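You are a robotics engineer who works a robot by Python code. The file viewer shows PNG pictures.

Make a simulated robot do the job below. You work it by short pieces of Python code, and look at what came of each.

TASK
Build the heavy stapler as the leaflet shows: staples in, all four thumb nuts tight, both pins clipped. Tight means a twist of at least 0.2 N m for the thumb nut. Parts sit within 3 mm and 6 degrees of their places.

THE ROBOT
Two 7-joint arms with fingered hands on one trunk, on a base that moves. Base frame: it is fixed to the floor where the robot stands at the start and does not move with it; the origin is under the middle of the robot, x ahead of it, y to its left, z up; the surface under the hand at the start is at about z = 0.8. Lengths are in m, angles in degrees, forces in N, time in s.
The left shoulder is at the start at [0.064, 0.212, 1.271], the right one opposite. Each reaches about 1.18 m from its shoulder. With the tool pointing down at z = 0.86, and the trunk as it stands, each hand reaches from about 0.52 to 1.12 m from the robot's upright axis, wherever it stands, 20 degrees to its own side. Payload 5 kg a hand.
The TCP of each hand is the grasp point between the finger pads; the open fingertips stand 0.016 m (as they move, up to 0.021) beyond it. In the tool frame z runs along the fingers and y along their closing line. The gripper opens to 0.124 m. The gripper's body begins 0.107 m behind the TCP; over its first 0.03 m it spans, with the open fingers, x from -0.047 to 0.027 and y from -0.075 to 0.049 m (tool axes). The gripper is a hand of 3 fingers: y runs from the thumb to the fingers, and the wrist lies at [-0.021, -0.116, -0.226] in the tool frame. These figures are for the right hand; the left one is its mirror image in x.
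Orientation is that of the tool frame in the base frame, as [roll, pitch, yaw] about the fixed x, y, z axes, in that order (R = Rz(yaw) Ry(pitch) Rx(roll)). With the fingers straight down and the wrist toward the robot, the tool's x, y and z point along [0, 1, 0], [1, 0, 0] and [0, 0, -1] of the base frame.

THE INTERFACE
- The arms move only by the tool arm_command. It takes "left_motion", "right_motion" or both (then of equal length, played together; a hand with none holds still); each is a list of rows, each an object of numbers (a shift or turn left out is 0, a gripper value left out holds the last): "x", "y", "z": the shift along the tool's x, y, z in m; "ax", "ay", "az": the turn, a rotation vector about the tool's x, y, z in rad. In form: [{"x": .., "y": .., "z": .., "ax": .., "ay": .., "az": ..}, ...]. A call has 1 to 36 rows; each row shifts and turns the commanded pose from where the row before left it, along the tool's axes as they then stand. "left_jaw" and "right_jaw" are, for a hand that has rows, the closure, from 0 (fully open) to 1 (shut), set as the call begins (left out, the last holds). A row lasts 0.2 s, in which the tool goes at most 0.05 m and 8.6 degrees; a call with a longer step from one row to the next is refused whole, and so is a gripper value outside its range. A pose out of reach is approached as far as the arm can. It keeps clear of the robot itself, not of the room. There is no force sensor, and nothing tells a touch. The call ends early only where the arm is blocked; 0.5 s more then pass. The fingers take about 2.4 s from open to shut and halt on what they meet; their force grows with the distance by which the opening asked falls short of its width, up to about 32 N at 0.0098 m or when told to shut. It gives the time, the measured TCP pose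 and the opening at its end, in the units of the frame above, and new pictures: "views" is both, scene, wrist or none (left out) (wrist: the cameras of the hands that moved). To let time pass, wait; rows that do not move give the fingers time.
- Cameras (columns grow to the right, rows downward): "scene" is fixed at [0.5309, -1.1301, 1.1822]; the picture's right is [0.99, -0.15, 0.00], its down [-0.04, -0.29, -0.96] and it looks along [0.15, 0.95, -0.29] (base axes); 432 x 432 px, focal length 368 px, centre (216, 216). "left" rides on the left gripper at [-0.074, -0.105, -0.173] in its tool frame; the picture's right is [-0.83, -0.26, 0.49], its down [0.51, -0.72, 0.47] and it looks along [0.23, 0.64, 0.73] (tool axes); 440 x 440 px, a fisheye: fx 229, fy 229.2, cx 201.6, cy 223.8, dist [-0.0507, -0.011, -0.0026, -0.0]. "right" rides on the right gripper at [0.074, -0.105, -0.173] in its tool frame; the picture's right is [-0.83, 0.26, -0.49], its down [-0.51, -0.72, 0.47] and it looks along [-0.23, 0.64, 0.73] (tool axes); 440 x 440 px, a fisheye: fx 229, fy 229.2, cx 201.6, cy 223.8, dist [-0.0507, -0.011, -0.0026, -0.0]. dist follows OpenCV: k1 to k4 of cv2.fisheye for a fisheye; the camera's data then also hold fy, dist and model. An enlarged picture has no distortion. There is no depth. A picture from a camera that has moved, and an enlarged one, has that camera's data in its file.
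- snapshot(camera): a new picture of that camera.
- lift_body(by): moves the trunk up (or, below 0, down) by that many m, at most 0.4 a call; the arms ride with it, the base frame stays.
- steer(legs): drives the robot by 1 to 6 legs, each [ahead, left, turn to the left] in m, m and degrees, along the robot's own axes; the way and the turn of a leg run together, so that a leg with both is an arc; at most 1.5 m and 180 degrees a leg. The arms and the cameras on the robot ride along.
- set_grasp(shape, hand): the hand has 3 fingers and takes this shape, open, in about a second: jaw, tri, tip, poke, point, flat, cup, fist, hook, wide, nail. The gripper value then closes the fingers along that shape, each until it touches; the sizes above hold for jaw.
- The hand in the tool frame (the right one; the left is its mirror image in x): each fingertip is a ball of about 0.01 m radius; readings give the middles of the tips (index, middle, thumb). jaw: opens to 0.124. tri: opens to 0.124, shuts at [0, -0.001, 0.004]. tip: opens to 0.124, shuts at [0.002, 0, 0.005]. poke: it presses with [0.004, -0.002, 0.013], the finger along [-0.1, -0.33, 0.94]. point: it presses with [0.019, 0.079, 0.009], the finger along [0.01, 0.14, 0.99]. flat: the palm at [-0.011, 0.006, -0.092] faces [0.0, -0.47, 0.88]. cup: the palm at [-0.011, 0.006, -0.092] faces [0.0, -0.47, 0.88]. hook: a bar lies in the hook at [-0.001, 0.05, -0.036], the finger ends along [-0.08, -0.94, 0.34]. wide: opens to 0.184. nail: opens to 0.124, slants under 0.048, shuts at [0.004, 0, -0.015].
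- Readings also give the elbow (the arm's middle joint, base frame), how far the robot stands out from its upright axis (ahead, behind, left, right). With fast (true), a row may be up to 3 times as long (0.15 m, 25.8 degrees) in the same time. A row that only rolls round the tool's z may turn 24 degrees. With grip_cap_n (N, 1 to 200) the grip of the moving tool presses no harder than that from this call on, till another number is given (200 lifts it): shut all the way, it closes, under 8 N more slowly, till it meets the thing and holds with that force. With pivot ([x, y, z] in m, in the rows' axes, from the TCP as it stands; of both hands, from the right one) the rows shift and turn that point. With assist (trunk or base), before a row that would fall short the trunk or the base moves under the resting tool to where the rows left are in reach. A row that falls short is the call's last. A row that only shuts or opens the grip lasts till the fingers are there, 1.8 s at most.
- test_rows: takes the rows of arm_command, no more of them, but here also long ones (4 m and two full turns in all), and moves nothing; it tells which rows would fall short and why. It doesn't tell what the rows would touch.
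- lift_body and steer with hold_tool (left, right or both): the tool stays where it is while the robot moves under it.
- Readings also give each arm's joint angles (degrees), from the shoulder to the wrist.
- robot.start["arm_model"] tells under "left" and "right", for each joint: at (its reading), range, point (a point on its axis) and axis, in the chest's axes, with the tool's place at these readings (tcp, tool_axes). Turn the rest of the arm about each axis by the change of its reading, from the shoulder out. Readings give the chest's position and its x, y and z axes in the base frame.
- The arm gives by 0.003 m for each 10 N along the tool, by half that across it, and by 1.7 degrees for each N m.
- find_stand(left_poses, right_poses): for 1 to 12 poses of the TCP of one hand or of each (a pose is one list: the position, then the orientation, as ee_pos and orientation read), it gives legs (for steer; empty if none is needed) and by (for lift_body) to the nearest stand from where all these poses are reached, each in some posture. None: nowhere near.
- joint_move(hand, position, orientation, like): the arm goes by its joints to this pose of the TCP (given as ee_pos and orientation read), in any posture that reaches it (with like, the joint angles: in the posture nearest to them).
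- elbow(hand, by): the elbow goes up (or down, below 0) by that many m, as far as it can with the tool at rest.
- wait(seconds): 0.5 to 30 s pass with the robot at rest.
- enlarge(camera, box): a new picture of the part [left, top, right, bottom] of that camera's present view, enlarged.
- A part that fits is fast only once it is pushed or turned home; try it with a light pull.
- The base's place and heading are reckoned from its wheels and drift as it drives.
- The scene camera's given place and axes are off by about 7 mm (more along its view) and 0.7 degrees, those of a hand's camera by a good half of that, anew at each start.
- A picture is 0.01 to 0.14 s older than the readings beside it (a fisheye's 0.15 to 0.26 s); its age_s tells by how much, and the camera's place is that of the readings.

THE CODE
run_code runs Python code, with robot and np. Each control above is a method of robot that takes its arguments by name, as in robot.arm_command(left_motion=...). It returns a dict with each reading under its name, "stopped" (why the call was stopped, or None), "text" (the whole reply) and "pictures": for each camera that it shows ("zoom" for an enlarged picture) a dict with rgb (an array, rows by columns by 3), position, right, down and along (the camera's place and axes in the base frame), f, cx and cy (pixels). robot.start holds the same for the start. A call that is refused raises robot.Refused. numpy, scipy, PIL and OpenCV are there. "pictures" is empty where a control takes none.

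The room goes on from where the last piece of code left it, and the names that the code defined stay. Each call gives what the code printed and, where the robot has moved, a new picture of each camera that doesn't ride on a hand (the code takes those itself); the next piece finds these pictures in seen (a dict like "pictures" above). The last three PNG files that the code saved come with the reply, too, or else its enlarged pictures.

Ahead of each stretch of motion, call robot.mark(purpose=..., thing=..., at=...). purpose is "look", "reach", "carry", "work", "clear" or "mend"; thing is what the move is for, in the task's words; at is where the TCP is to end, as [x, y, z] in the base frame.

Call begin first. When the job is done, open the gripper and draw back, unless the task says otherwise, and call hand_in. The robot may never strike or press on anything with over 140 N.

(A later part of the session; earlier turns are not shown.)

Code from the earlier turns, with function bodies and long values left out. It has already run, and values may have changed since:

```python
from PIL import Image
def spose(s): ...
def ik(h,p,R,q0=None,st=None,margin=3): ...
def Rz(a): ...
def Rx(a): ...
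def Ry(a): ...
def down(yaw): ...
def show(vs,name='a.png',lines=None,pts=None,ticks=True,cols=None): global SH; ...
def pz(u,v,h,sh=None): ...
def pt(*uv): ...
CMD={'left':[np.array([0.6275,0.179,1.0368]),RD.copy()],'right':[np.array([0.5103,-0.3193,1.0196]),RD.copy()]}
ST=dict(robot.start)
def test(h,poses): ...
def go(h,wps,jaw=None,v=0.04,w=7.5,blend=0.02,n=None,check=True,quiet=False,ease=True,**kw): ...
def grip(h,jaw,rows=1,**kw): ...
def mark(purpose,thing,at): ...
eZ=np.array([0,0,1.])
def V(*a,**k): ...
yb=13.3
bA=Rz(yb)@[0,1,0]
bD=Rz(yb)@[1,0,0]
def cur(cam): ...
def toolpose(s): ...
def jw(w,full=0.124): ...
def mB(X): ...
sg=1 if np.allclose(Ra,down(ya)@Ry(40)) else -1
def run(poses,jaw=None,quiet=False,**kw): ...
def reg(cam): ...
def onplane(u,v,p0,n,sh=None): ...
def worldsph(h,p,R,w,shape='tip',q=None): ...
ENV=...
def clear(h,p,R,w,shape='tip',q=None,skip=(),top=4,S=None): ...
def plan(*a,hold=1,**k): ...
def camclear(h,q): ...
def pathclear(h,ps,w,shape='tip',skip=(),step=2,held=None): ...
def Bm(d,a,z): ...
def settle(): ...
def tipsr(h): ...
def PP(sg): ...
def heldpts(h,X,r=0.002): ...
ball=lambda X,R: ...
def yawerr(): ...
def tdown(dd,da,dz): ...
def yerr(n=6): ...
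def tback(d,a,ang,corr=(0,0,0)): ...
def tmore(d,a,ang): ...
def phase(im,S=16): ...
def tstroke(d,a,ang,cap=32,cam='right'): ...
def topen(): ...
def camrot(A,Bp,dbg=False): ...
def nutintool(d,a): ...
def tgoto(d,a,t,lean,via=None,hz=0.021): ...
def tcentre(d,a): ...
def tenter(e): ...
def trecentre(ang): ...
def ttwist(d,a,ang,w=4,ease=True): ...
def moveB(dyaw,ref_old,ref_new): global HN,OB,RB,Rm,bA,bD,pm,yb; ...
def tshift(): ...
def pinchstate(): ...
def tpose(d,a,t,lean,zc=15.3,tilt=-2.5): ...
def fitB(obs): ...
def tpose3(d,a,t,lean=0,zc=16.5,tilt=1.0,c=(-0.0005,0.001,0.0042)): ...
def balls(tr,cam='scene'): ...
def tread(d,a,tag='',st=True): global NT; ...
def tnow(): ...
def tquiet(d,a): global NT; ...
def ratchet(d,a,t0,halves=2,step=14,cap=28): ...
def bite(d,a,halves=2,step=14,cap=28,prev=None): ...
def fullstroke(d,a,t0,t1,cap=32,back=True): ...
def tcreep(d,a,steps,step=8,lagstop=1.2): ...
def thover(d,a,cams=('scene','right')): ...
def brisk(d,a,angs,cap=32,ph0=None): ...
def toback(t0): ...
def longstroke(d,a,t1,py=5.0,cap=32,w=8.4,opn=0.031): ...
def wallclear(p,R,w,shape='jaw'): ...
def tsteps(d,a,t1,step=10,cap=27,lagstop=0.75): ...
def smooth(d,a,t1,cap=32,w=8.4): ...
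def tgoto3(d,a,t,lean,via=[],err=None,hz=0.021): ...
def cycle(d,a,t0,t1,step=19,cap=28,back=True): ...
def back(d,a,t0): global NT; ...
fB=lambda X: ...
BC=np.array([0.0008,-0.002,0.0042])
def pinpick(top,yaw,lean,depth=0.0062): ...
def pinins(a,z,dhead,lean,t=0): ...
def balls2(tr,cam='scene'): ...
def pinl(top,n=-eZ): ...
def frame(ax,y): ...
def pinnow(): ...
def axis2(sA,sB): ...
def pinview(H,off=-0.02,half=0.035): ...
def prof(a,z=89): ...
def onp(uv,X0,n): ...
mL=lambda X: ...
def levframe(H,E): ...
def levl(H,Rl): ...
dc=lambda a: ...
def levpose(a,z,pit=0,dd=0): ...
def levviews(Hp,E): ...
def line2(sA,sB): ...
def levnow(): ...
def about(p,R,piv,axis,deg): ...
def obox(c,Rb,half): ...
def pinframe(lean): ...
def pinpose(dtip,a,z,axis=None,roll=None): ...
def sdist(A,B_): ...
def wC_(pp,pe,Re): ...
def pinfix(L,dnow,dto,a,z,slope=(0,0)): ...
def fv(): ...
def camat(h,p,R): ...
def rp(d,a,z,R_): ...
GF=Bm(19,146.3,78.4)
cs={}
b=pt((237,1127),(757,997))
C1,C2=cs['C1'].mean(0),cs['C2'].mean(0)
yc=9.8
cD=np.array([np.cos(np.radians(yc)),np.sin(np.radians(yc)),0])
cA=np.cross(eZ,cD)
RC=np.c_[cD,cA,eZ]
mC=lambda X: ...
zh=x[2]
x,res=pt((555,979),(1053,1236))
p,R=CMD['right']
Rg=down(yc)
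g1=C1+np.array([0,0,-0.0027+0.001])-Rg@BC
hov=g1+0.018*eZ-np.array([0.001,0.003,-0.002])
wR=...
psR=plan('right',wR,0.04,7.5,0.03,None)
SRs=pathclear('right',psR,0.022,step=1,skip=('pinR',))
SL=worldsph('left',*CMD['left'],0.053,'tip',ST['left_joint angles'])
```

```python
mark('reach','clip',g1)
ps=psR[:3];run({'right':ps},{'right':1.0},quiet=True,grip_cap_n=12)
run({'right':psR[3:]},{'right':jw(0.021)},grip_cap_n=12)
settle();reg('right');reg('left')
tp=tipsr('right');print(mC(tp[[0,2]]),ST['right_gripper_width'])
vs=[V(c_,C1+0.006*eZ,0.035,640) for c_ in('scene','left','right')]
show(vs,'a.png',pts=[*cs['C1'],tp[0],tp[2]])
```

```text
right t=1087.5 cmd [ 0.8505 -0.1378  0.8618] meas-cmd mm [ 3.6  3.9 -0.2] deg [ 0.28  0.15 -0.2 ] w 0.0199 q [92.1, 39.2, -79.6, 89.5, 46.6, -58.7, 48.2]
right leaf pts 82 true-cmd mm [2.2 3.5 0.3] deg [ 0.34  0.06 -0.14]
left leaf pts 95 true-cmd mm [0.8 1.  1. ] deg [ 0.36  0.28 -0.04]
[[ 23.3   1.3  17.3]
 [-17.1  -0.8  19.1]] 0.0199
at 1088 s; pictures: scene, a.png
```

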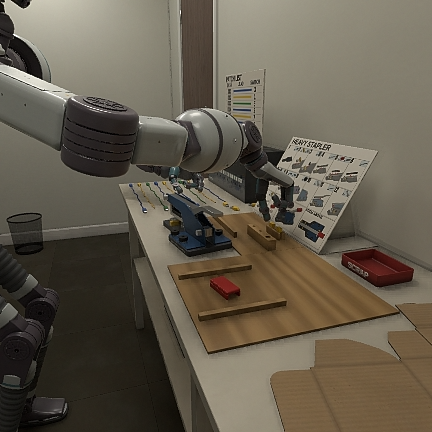

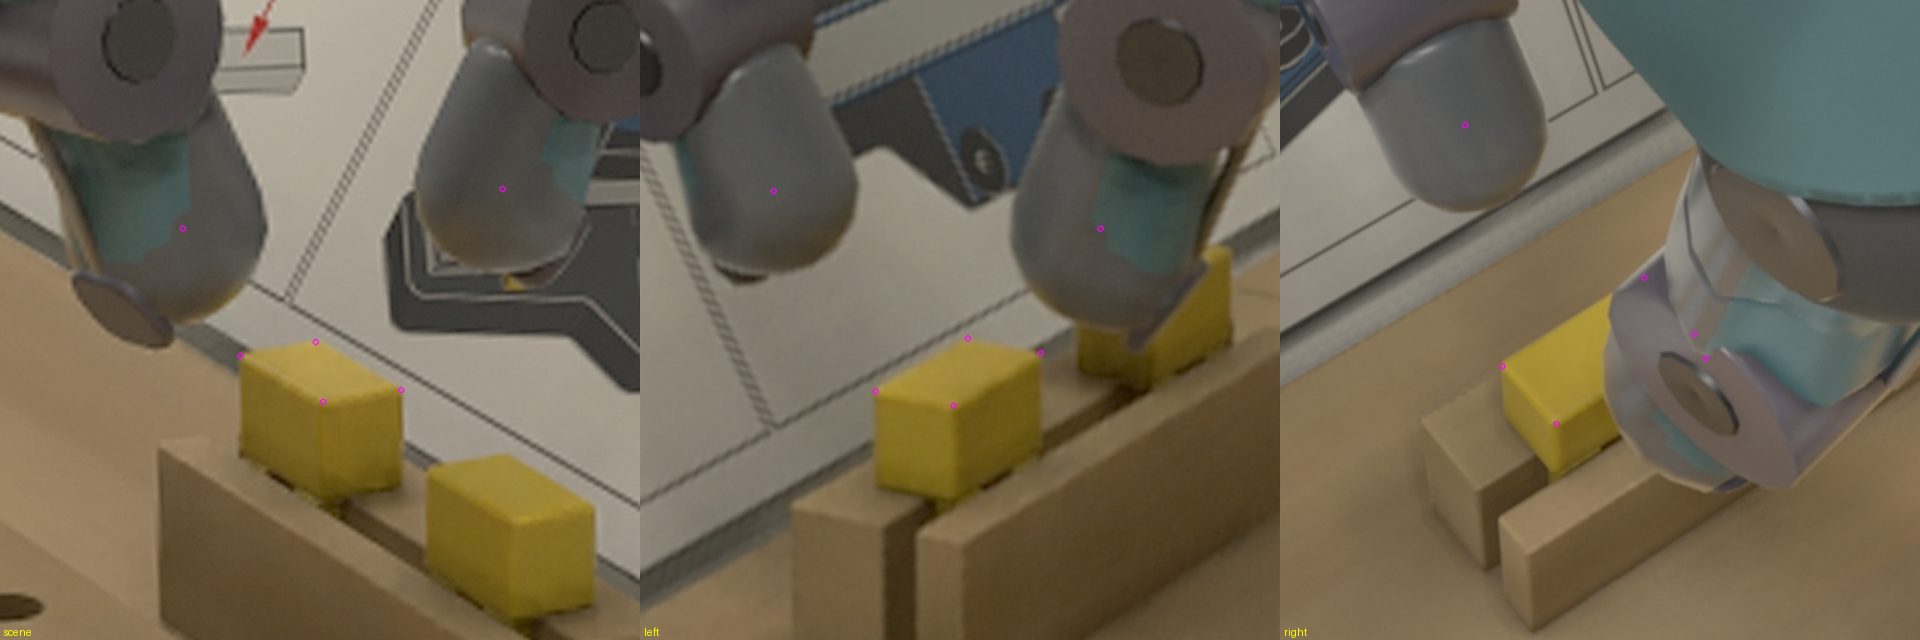

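```python
th=pt((175,228),(1108,230))[0];ix=pt((500,190),(772,188))[0];print(mC(ix),mC(th))
mid=mC((th+ix)/2);d_=np.array([-0.3-mid[0],-mid[1],-2.2-mC(th)[2]]);print(d_)
q=CMD['right'][0]+RC@d_/1000
go('right',[(q+0.008*eZ,Rg),(q,Rg,0.003)],v=0.006,blend=0.002,quiet=True)
settle();reg('right');reg('left')
tp=tipsr('right');print(mC(tp[[0,2]]),ST['right_gripper_width'])
vs=[V(c_,C1,0.03,640) for c_ in('scene','left','right')]
show(vs,'a.png',pts=[*cs['C1'],tp[0],tp[2]])
```

```text
[23.2  1.5 17.5] [-18.   -0.7  19.2]
[ -2.9  -0.4 -21.4]
right leaf pts 83 true-cmd mm [ 2.   3.3 -0.5] deg [ 0.33  0.07 -0.13]
left leaf pts 98 true-cmd mm [0.9 0.9 1. ] deg [ 0.35  0.27 -0.04]
[[ 20.1   0.7  -4.9]
 [-20.3  -1.4  -3.1]] 0.0199
at 1090 s; pictures: scene, a.png
```

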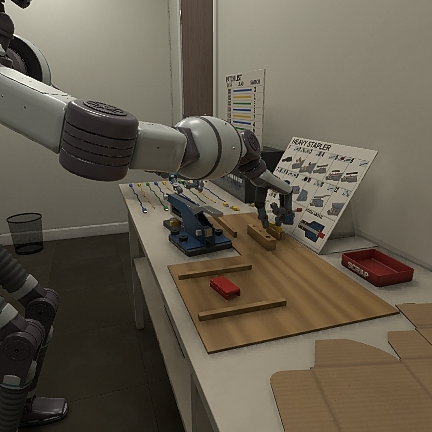

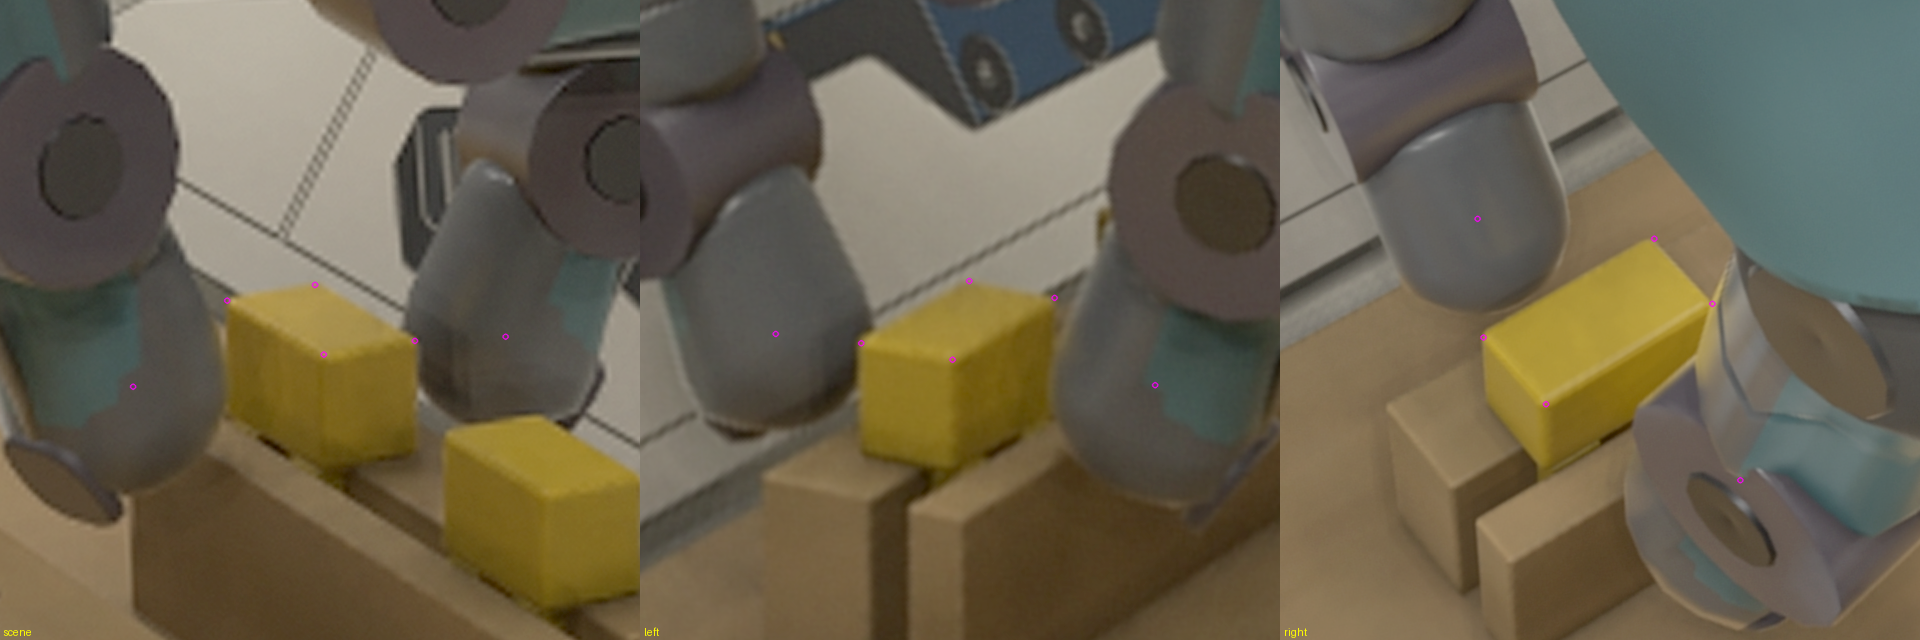

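```python
q=CMD['right'][0]+0.0007*eZ+0.0003*cA
run({'right':[(q,Rg)]},{'right':jw(0.017)},quiet=True)
grip('right',1.0,grip_cap_n=6)
print(ST['right_fingertips'])
mark('carry','clip',q+0.04*eZ)
go('right',[(q+0.02*eZ,Rg,0.005),(q+0.04*eZ,Rg,0.01)],grip_cap_n=6)
settle();reg('right');reg('left');ENV.pop('clip1',None)
vs=[V(c_,C1+0.028*eZ,0.03,640) for c_ in('scene','left','right')]
show(vs,'a.png')
```

```text
right t=1092.1 cmd [ 0.8477 -0.1383  0.8411] meas-cmd mm [ 0.9  3.3 -0.6] deg [ 0.3   0.05 -0.  ] w 0.0072 q [91.3, 39.2, -80.8, 89.1, 45.3, -57.0, 49.3]
[[0.003, 0.0132, 0.0051], [-0.0125, -0.0046, -0.0588], [0.0002, -0.0126, 0.0026]]
right t=1094.2 cmd [ 0.8477 -0.1383  0.8811] meas-cmd mm [ 2.   3.2 -0.1] deg [0.28 0.15 0.  ] w 0.0072 q [93.2, 40.0, -79.2, 91.0, 47.6, -60.0, 48.1]
right leaf pts 82 true-cmd mm [ 2.6  1.9 -0.7] deg [ 0.33  0.07 -0.12]
left leaf pts 96 true-cmd mm [0.9 0.8 0.9] deg [ 0.35  0.26 -0.05]
at 1095 s; pictures: scene, a.png
```

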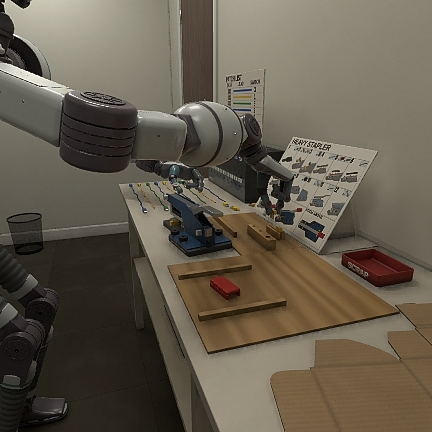

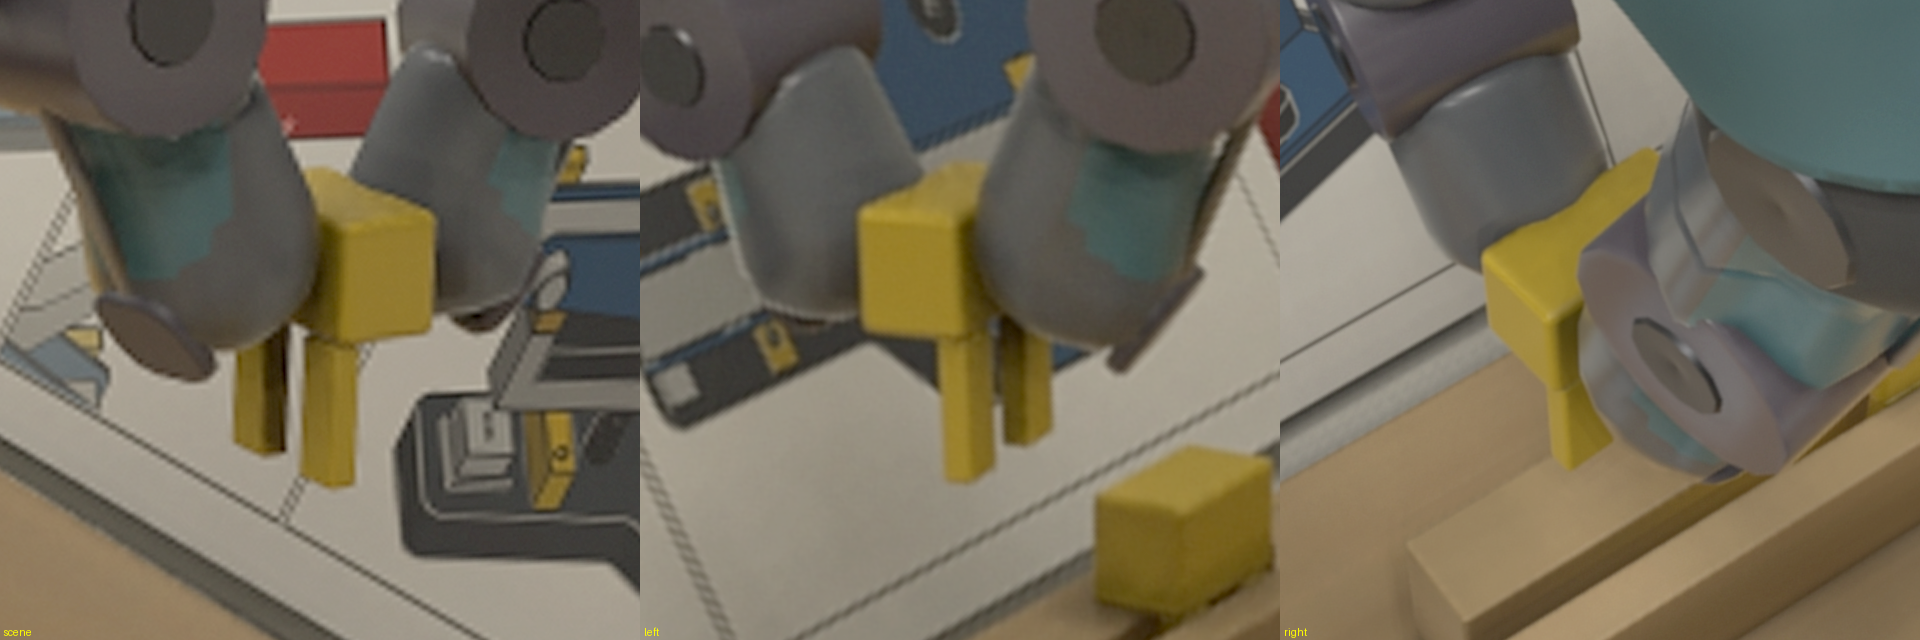

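```python
Q={'legF nf':pt((966,484),(235,440),(1572,470)),'legF nr':pt((995,468),(262,455),(1613,440)),'legR nf':pt((1025,445),(303,473)),'legR nr':pt((1052,430),(330,488)),
'head nf':pt((958,218),(1550,318)),'head ff':pt((862,208),(1484,255)),'head fr':pt((434,212),(1650,147)),'head nf bot':pt((962,337),(1556,387))}
for k,(x,r) in Q.items(): print(k,mC(x),r)
print('leg far face',mC(onplane(354,484,Q['legR nr'][0],cA)),mC(onplane(946,478,Q['legF nf'][0],cA)))
```

```text
legF nf [-5.3  7.2 14.9] [0.0002, 0.0001, 0.0002]
legF nr [-5.   2.  14.9] [0.0001, 0.0001, 0.0001]
legR nf [-4.3 -4.9 15. ] [0.0001, 0.0001]
legR nr [ -4.1 -10.2  15. ] [0.0001, 0.0001]
head nf [-4.7  8.4 40.7] [0.0002, 0.0002]
head ff [ 4.8  9.4 40.4] [0.0001, 0.0001]
head fr [  6.6 -10.1  40.2] [0.0001, 0.0001]
head nf bot [-4.8  7.9 29.2] [0.0002, 0.0002]
leg far face [ -1.7 -10.2  15. ] [-2.8  7.2 14.9]
at 1095 s; pictures: none, as the robot has not moved
```

```python
Xc=C1+RC@np.array([-3.45,-1.42,15.0])/1000;Rc=Rz(yc+4.5)@Ry(0.9)@Rx(-0.9)
pt_,Rt=toolpose(cur('right'));CLP=(Rt.T@(Xc-pt_),Rt.T@Rc)
def clipl(X,R_):
    f=lambda pts:np.array([X+R_@np.array(p_)/1000 for p_ in pts])
    prof_=[(-8.8,0),(-3.4,0),(-3.4,14),(3.4,14),(3.4,0),(8.8,0),(8.8,14),(10,14),(10,25.8),(-10,25.8),(-10,14),(-8.8,14),(-8.8,0)]
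    return [f([(-1.25,a,z) for a,z in prof_]),f([(1.25,a,z) for a,z in prof_[:7]]),f([(9,a,z) for a,z in[(10,14),(10,25.8),(-10,25.8),(-10,14),(10,14)]])]
def clippose(d,a,z,Rc=None,err=np.array([0.002,0.004,-0.001])):
    Rc=Rz(yb+0.6) if Rc is None else Rc;R=Rc@CLP[1].T;return Bm(d,a,z)-R@CLP[0]-err,R
pe,Re=clippose(18.5,146.3,90)
p,R=CMD['right']
wR=[(p+0.05*eZ-0.03*cD,R),(pe+0.035*eZ+0.05*bD-0.02*bA,Re),(pe+0.012*eZ,Re),(pe,Re,0.008)]
psR=plan('right',wR,0.035,7.5,0.04,None);held=heldpts('right',np.concatenate(clipl(Xc,Rc)),0.0005)
SRs=pathclear('right',psR,0.008,step=1,held=held);print(min(sdist(S,SL) for S in SRs))
mark('carry','clip',pe)
go('right',wR,v=0.035,blend=0.04,grip_cap_n=6)
settle();reg('right');reg('left')
def clipnow():
    pt_,Rt=toolpose(cur('right'));return pt_+Rt@CLP[0],Rt@CLP[1]
print(mB(clipnow()[0]))
vs=[V(c_,GF+0.014*eZ,0.028,640) for c_ in('scene','left','right')]
show(vs+vs,'a.png');I0=Image.open('a.png').copy();show(vs+vs,'a.png',lines=clipl(*clipnow()));I1=Image.open('a.png').copy();I1.paste(I0.crop((0,0,1920,640)),(0,0));I1.save('a.png')
```

```text
right 14 rows; ik err 0.0 end q [102.  40. -94. 131.  39. -77.  80.] cam 114 [('plateB', (1.6, 12)), ('pinF', (3.4, 12)), ('lever', (6.3, 12)), ('clip2', (33.8, 0))]
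127.01407254819821
right t=1097.7 cmd [0.577  0.0054 0.9354] meas-cmd mm [ 0.7  2.7 -0.6] deg [ 0.15  0.16 -0.15] w 0.0072 q [91.9, 39.7, -82.6, 130.3, 36.8, -82.8, 73.6]
right leaf pts 64 true-cmd mm [ 0.9  2.8 -0.2] deg [ 0.14  0.21 -0.15]
left leaf pts 115 true-cmd mm [0.9 0.8 0.9] deg [ 0.36  0.25 -0.03]
[ 16.9 145.7  90.8]
at 1098 s; pictures: scene, a.png
```

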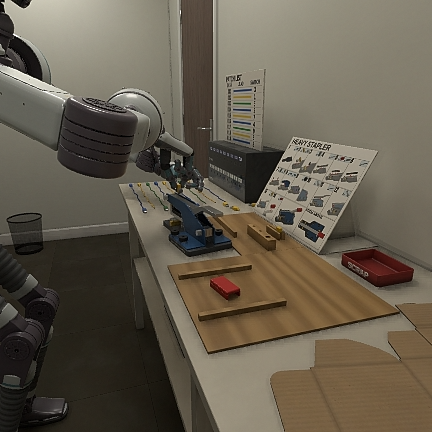

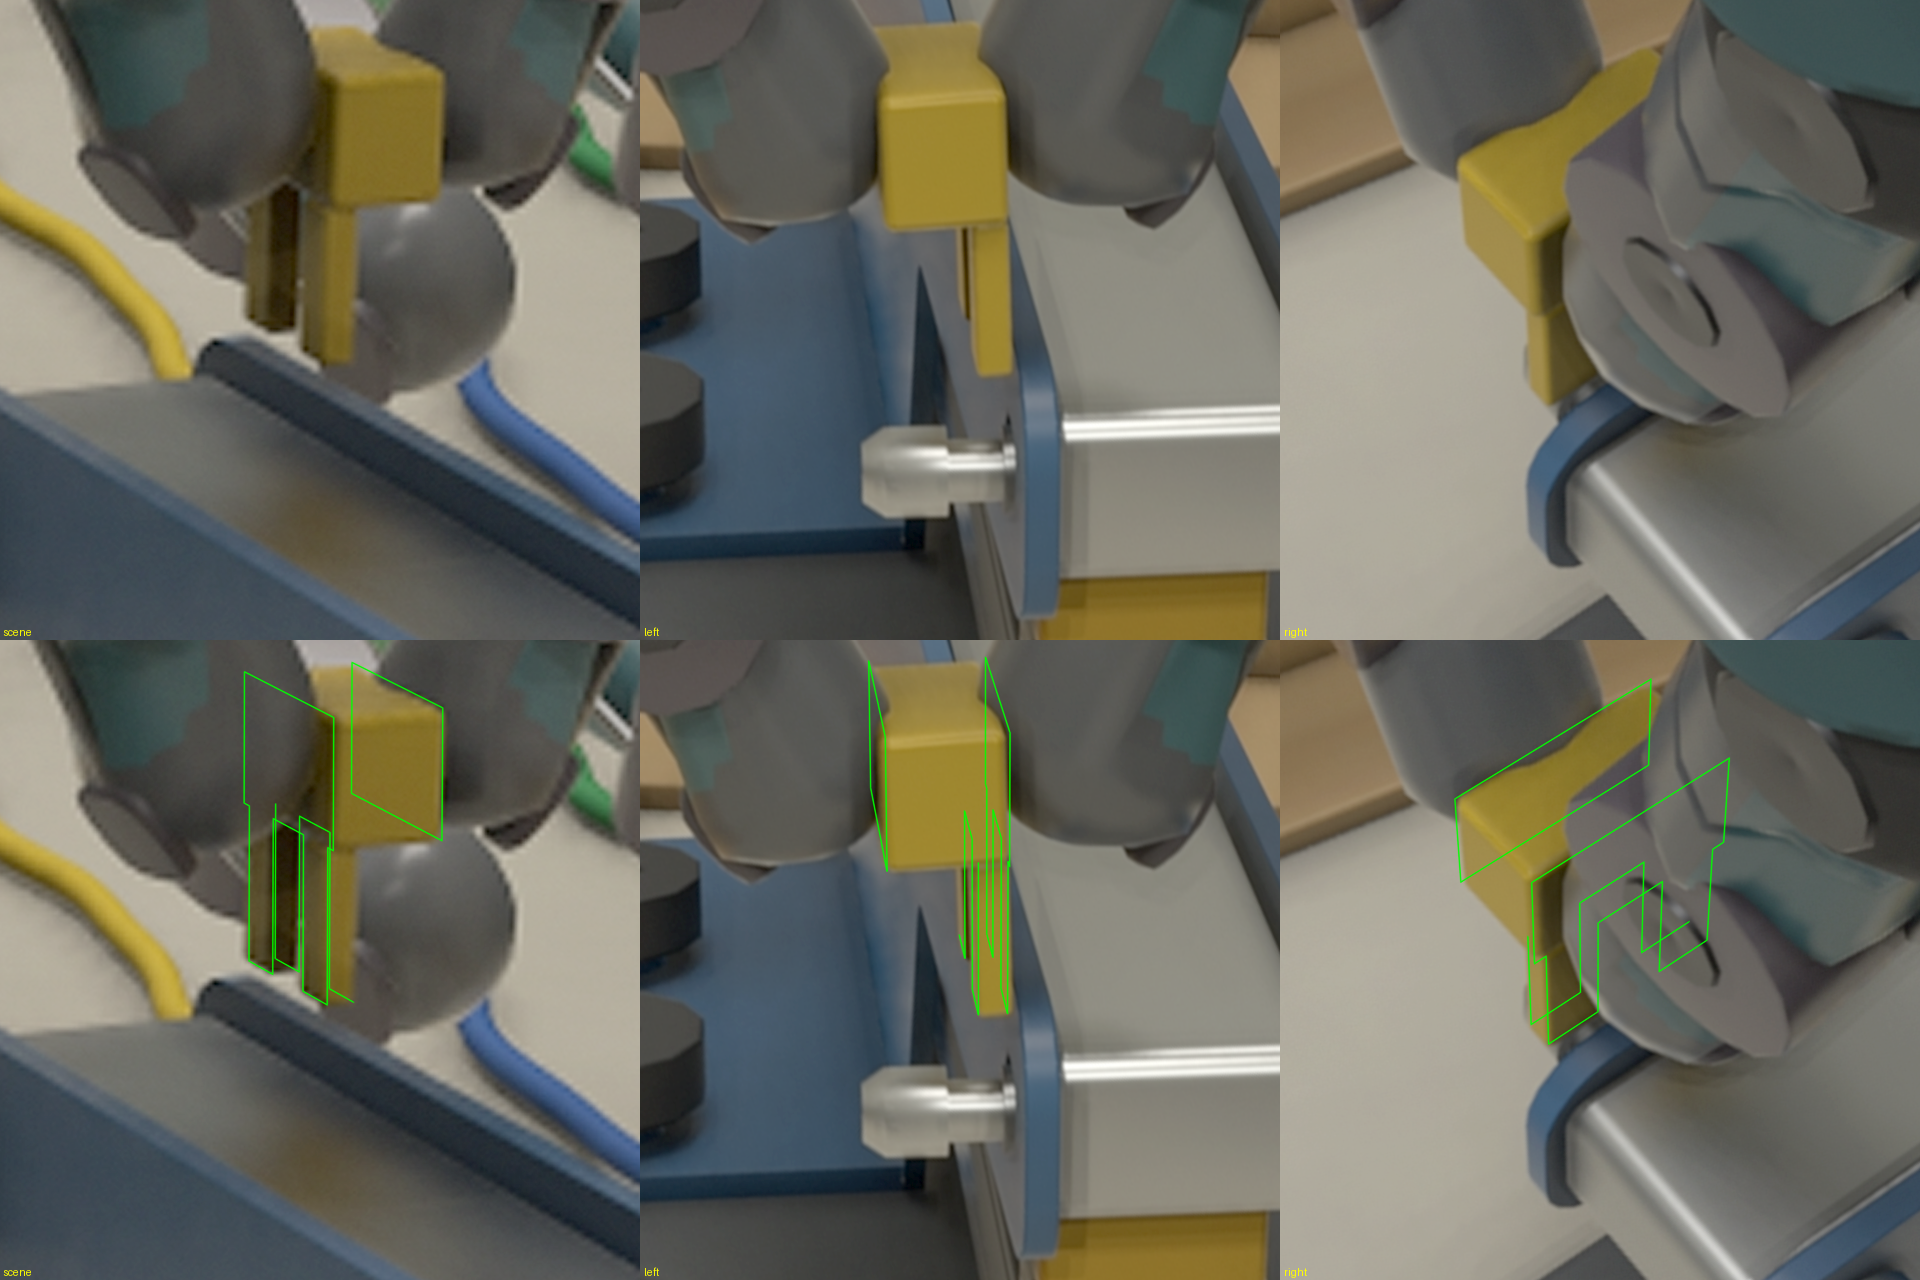

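```python
p,R=CMD['right']
q=p+RB@np.array([0.8,0.7,-8.3])/1000
mark('carry','clip',q-0.007*eZ)
go('right',[(p+RB@np.array([0.8,0.7,-2])/1000,R),(q,R)],v=0.002,blend=0.001,grip_cap_n=6,quiet=True)
settle();reg('right');reg('left');print(mB(clipnow()[0]))
def cv_(X,half=0.022):
    vs=[V(c_,X,half,640) for c_ in('scene','left','right')]
    show(vs+vs,'a.png');I0=Image.open('a.png').copy();show(vs+vs,'a.png',lines=clipl(*clipnow()));I1=Image.open('a.png').copy();I1.paste(I0.crop((0,0,1920,640)),(0,0));I1.save('a.png')
cv_(GF+0.01*eZ)
```

```text
right leaf pts 65 true-cmd mm [1.9 3.2 1.3] deg [ 0.13  0.28 -0.15]
left leaf pts 115 true-cmd mm [1.  0.8 0.8] deg [ 0.36  0.25 -0.03]
[ 18.9 146.3  84.1]
at 1100 s; pictures: scene, a.png
```

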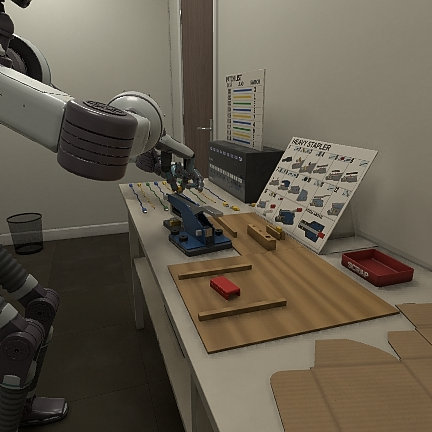

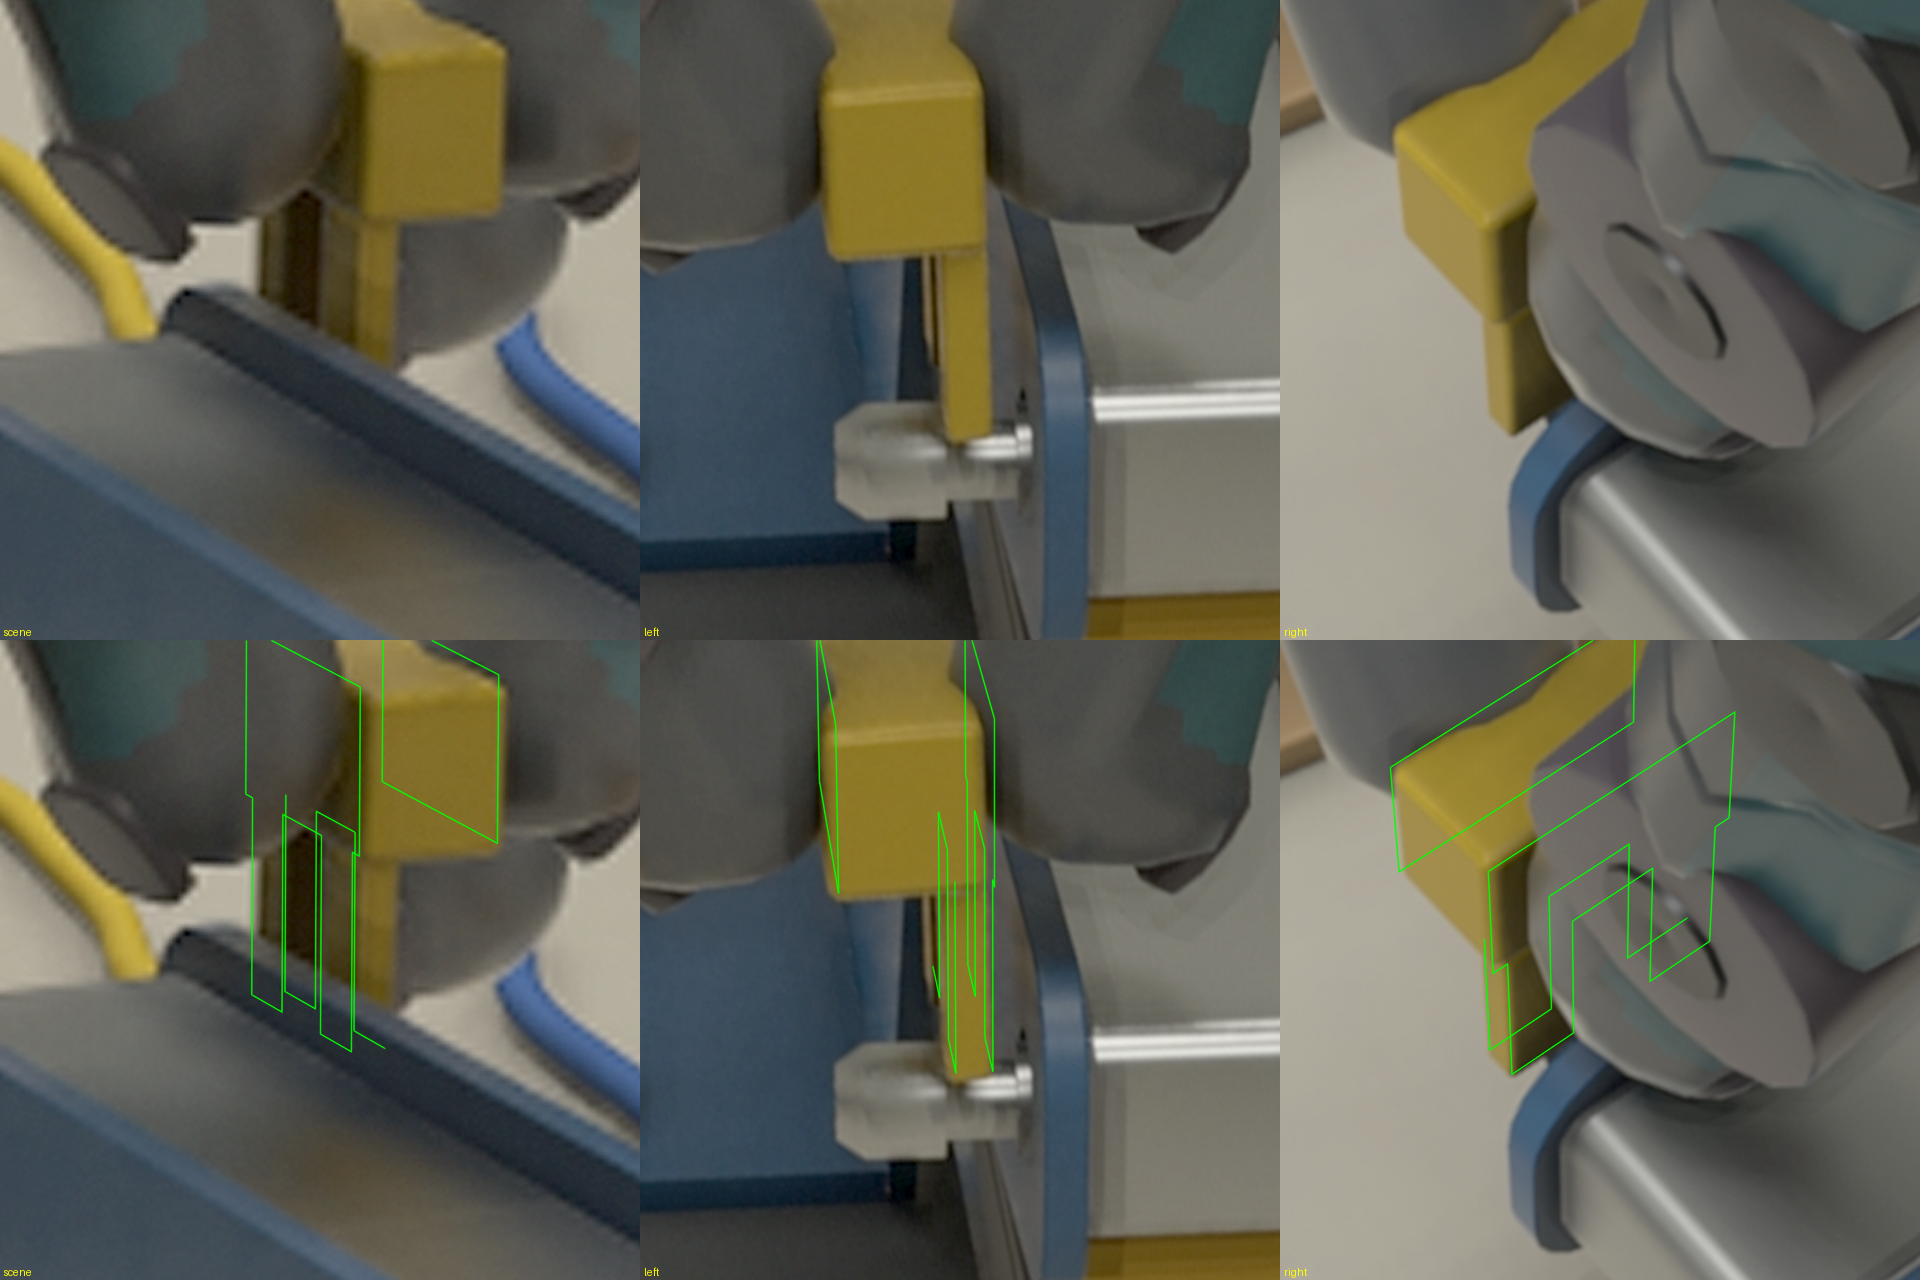

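```python
p,R=CMD['right']
q=p+RB@np.array([-1.8,0.1,-2.6])/1000
go('right',[(p+RB@np.array([-1.8,0.1,-0.8])/1000,R),(q,R)],v=0.0012,blend=0.0005,grip_cap_n=6,quiet=True)
settle();reg('right');reg('left');print(mB(clipnow()[0]))
cv_(GF+0.008*eZ)
```

```text
right leaf pts 67 true-cmd mm [3.1 3.8 0.3] deg [ 0.13  0.25 -0.17]
left leaf pts 115 true-cmd mm [1.  0.8 0.8] deg [ 0.35  0.25 -0.03]
[ 18.3 146.6  80.4]
at 1102 s; pictures: scene, a.png
```

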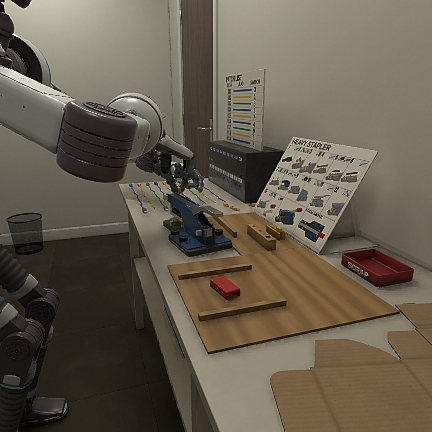

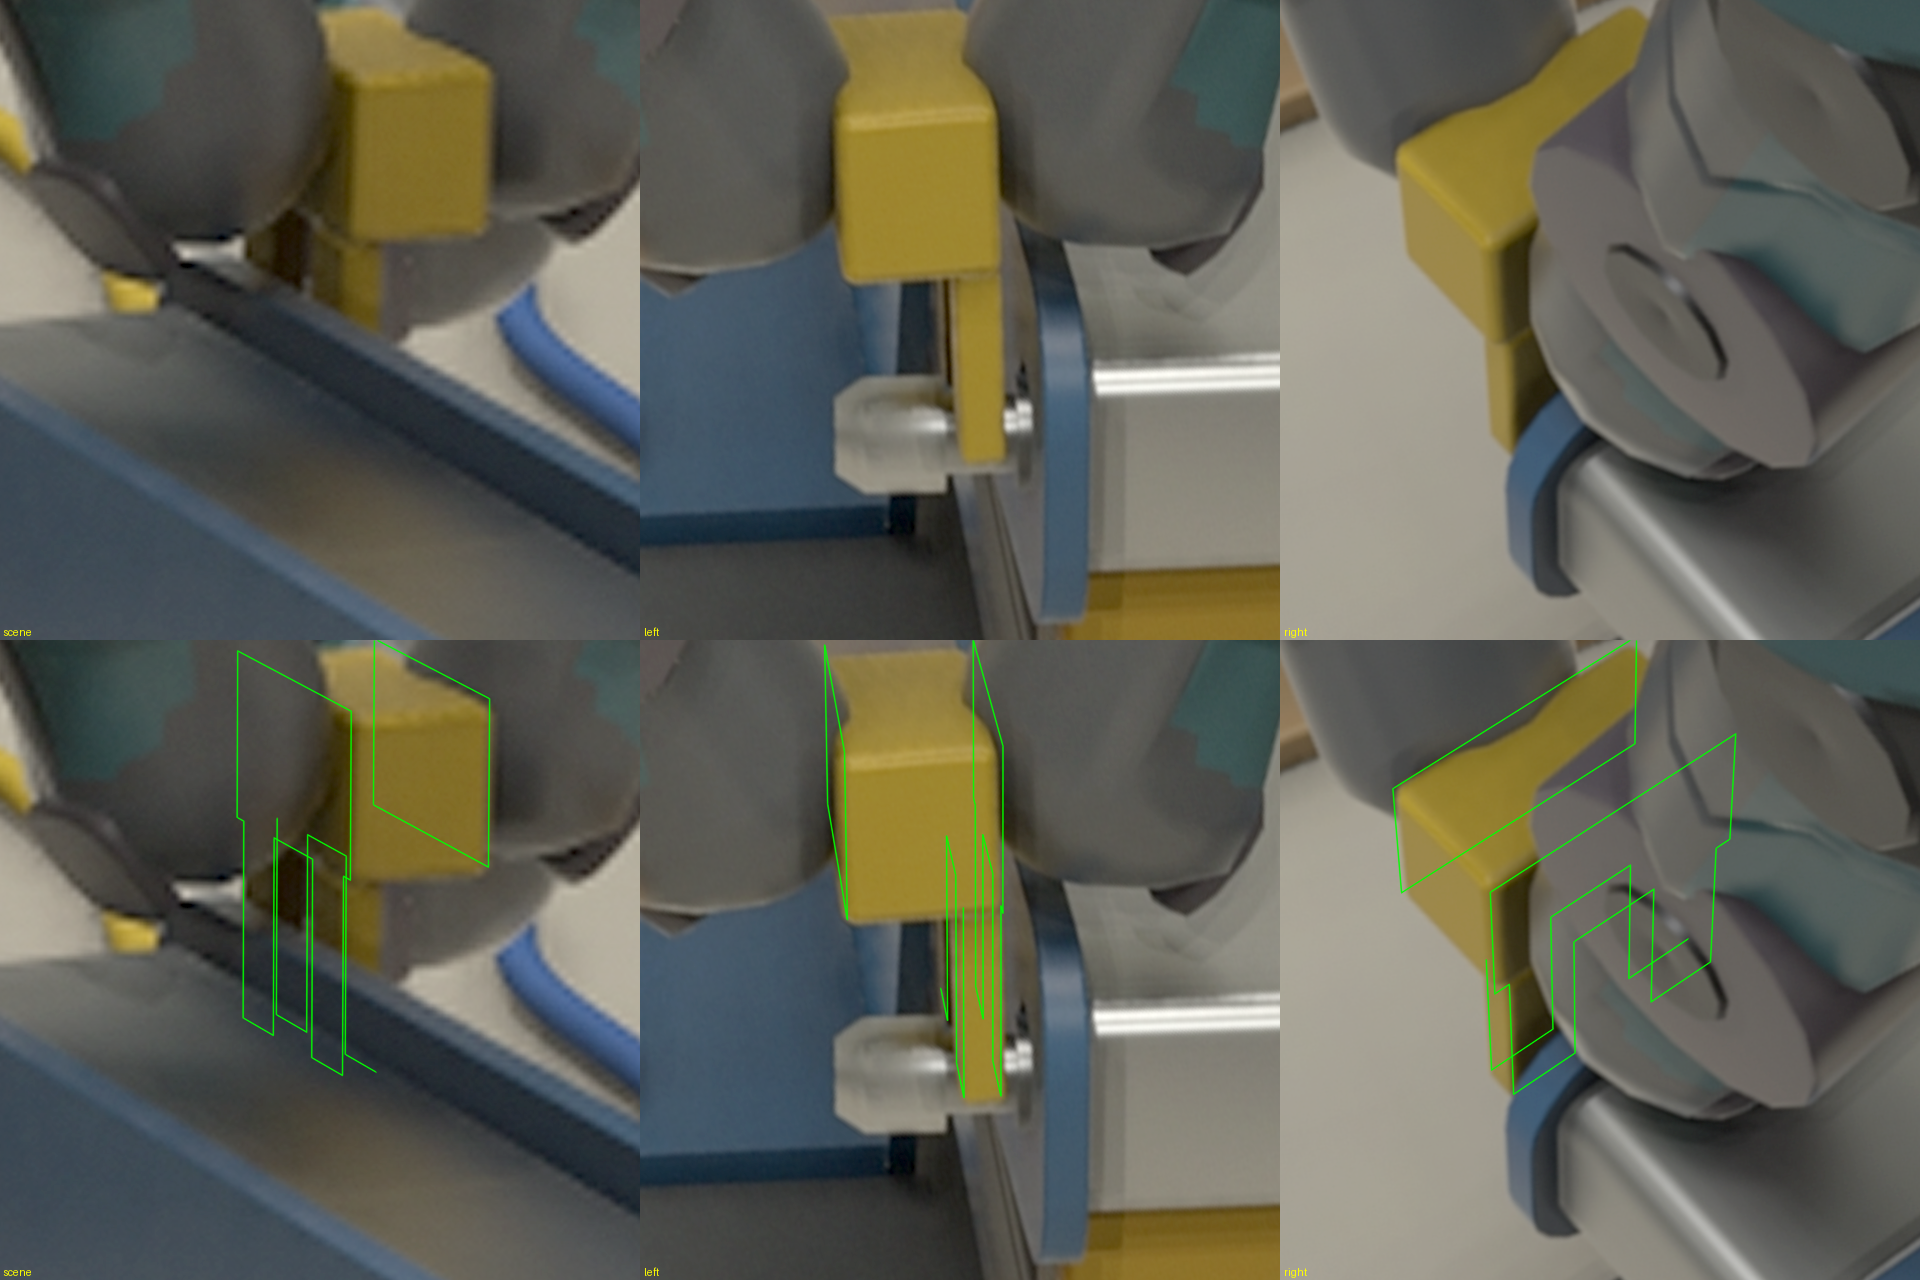

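```python
p,R=CMD['right']
q=p+RB@np.array([-1.0,-0.1,-4.6])/1000
go('right',[(p+RB@np.array([-0.9,-0.1,-0.8])/1000,R),(q,R)],v=0.0012,blend=0.0005,grip_cap_n=6,quiet=True)
settle();reg('right');reg('left');print(mB(clipnow()[0]))
cv_(GF+0.005*eZ)
```

```text
right leaf pts 68 true-cmd mm [2.7 3.7 3. ] deg [ 0.17  0.25 -0.17]
left leaf pts 115 true-cmd mm [0.8 0.8 0.8] deg [ 0.35  0.25 -0.03]
[ 17.  146.6  78.5]
at 1104 s; pictures: scene, a.png
```

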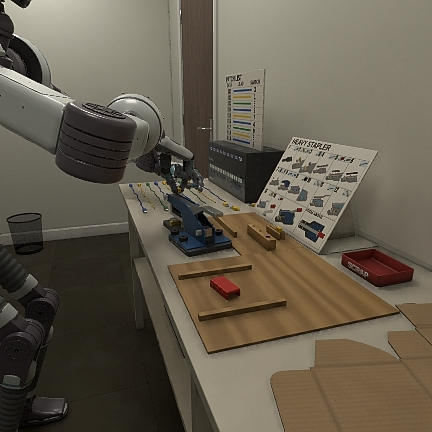

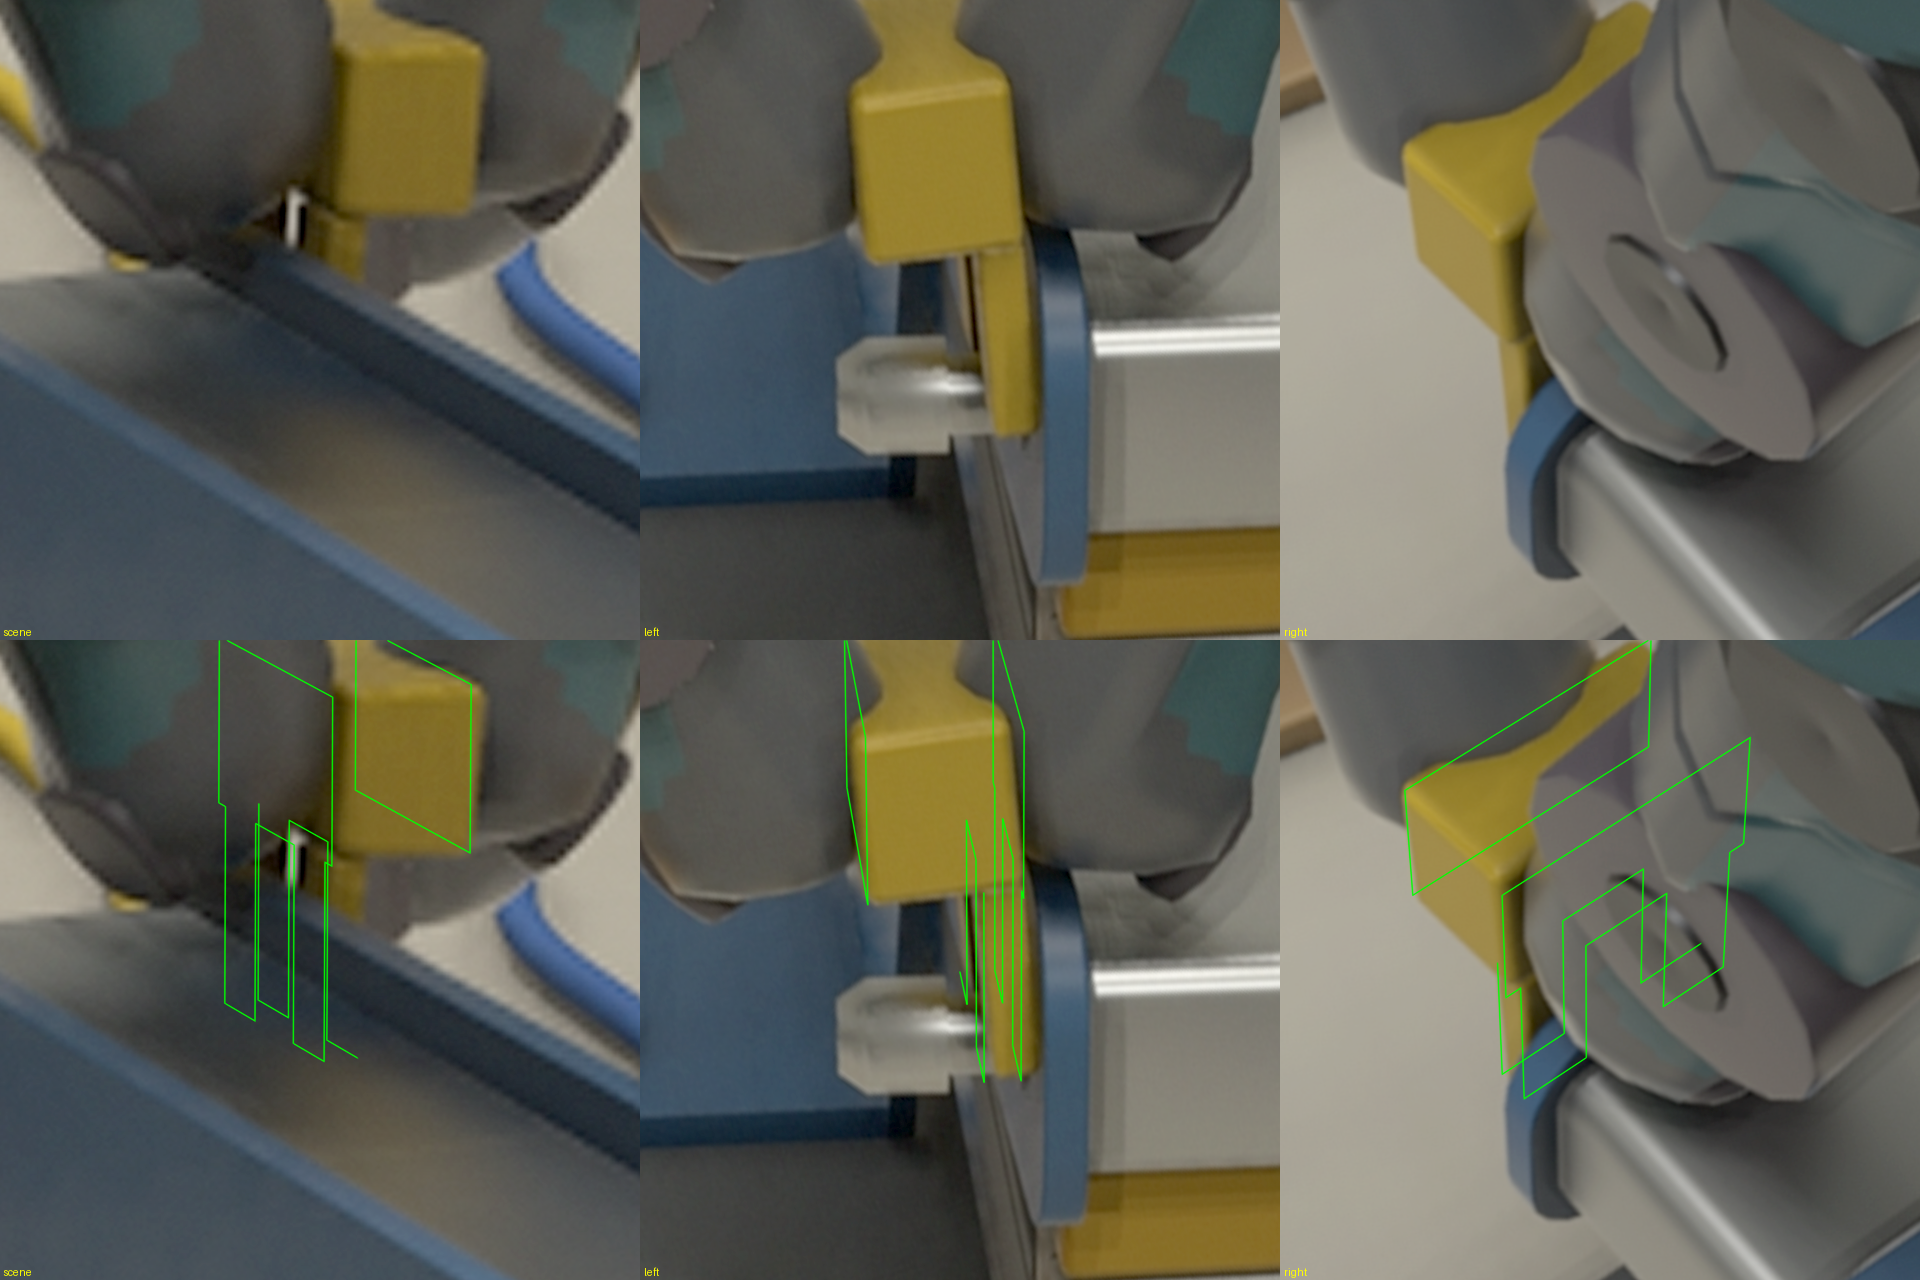

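```python
p,R=CMD['right']
q=p+RB@np.array([0.6,0,1.2])/1000
run({'right':[(q,R)]*2},{'right':1.0},grip_cap_n=3,quiet=True)
run({'right':[(q,R)]*3},{'right':jw(0.014)},grip_cap_n=6)
settle();reg('right');reg('left')
show([V(c_,GF+0.005*eZ,0.022,640) for c_ in('scene','left','right')],'a.png');print(mB(tipsr('right'))[[0,2]])
```

```text
right t=1106.5 cmd [0.5755 0.0055 0.9211] meas-cmd mm [ 2.8  4.9 -0.3] deg [ 0.15  0.16 -0.15] w 0.0153 q [90.7, 39.6, -83.1, 129.7, 35.3, -82.1, 73.5]
right leaf pts 68 true-cmd mm [2.1 3.7 1.8] deg [ 0.13  0.29 -0.19]
left leaf pts 115 true-cmd mm [0.9 0.8 0.8] deg [ 0.35  0.25 -0.03]
[[ 37.  147.  100. ]
 [  4.1 146.4 101.7]]
at 1107 s; pictures: scene, a.png
```

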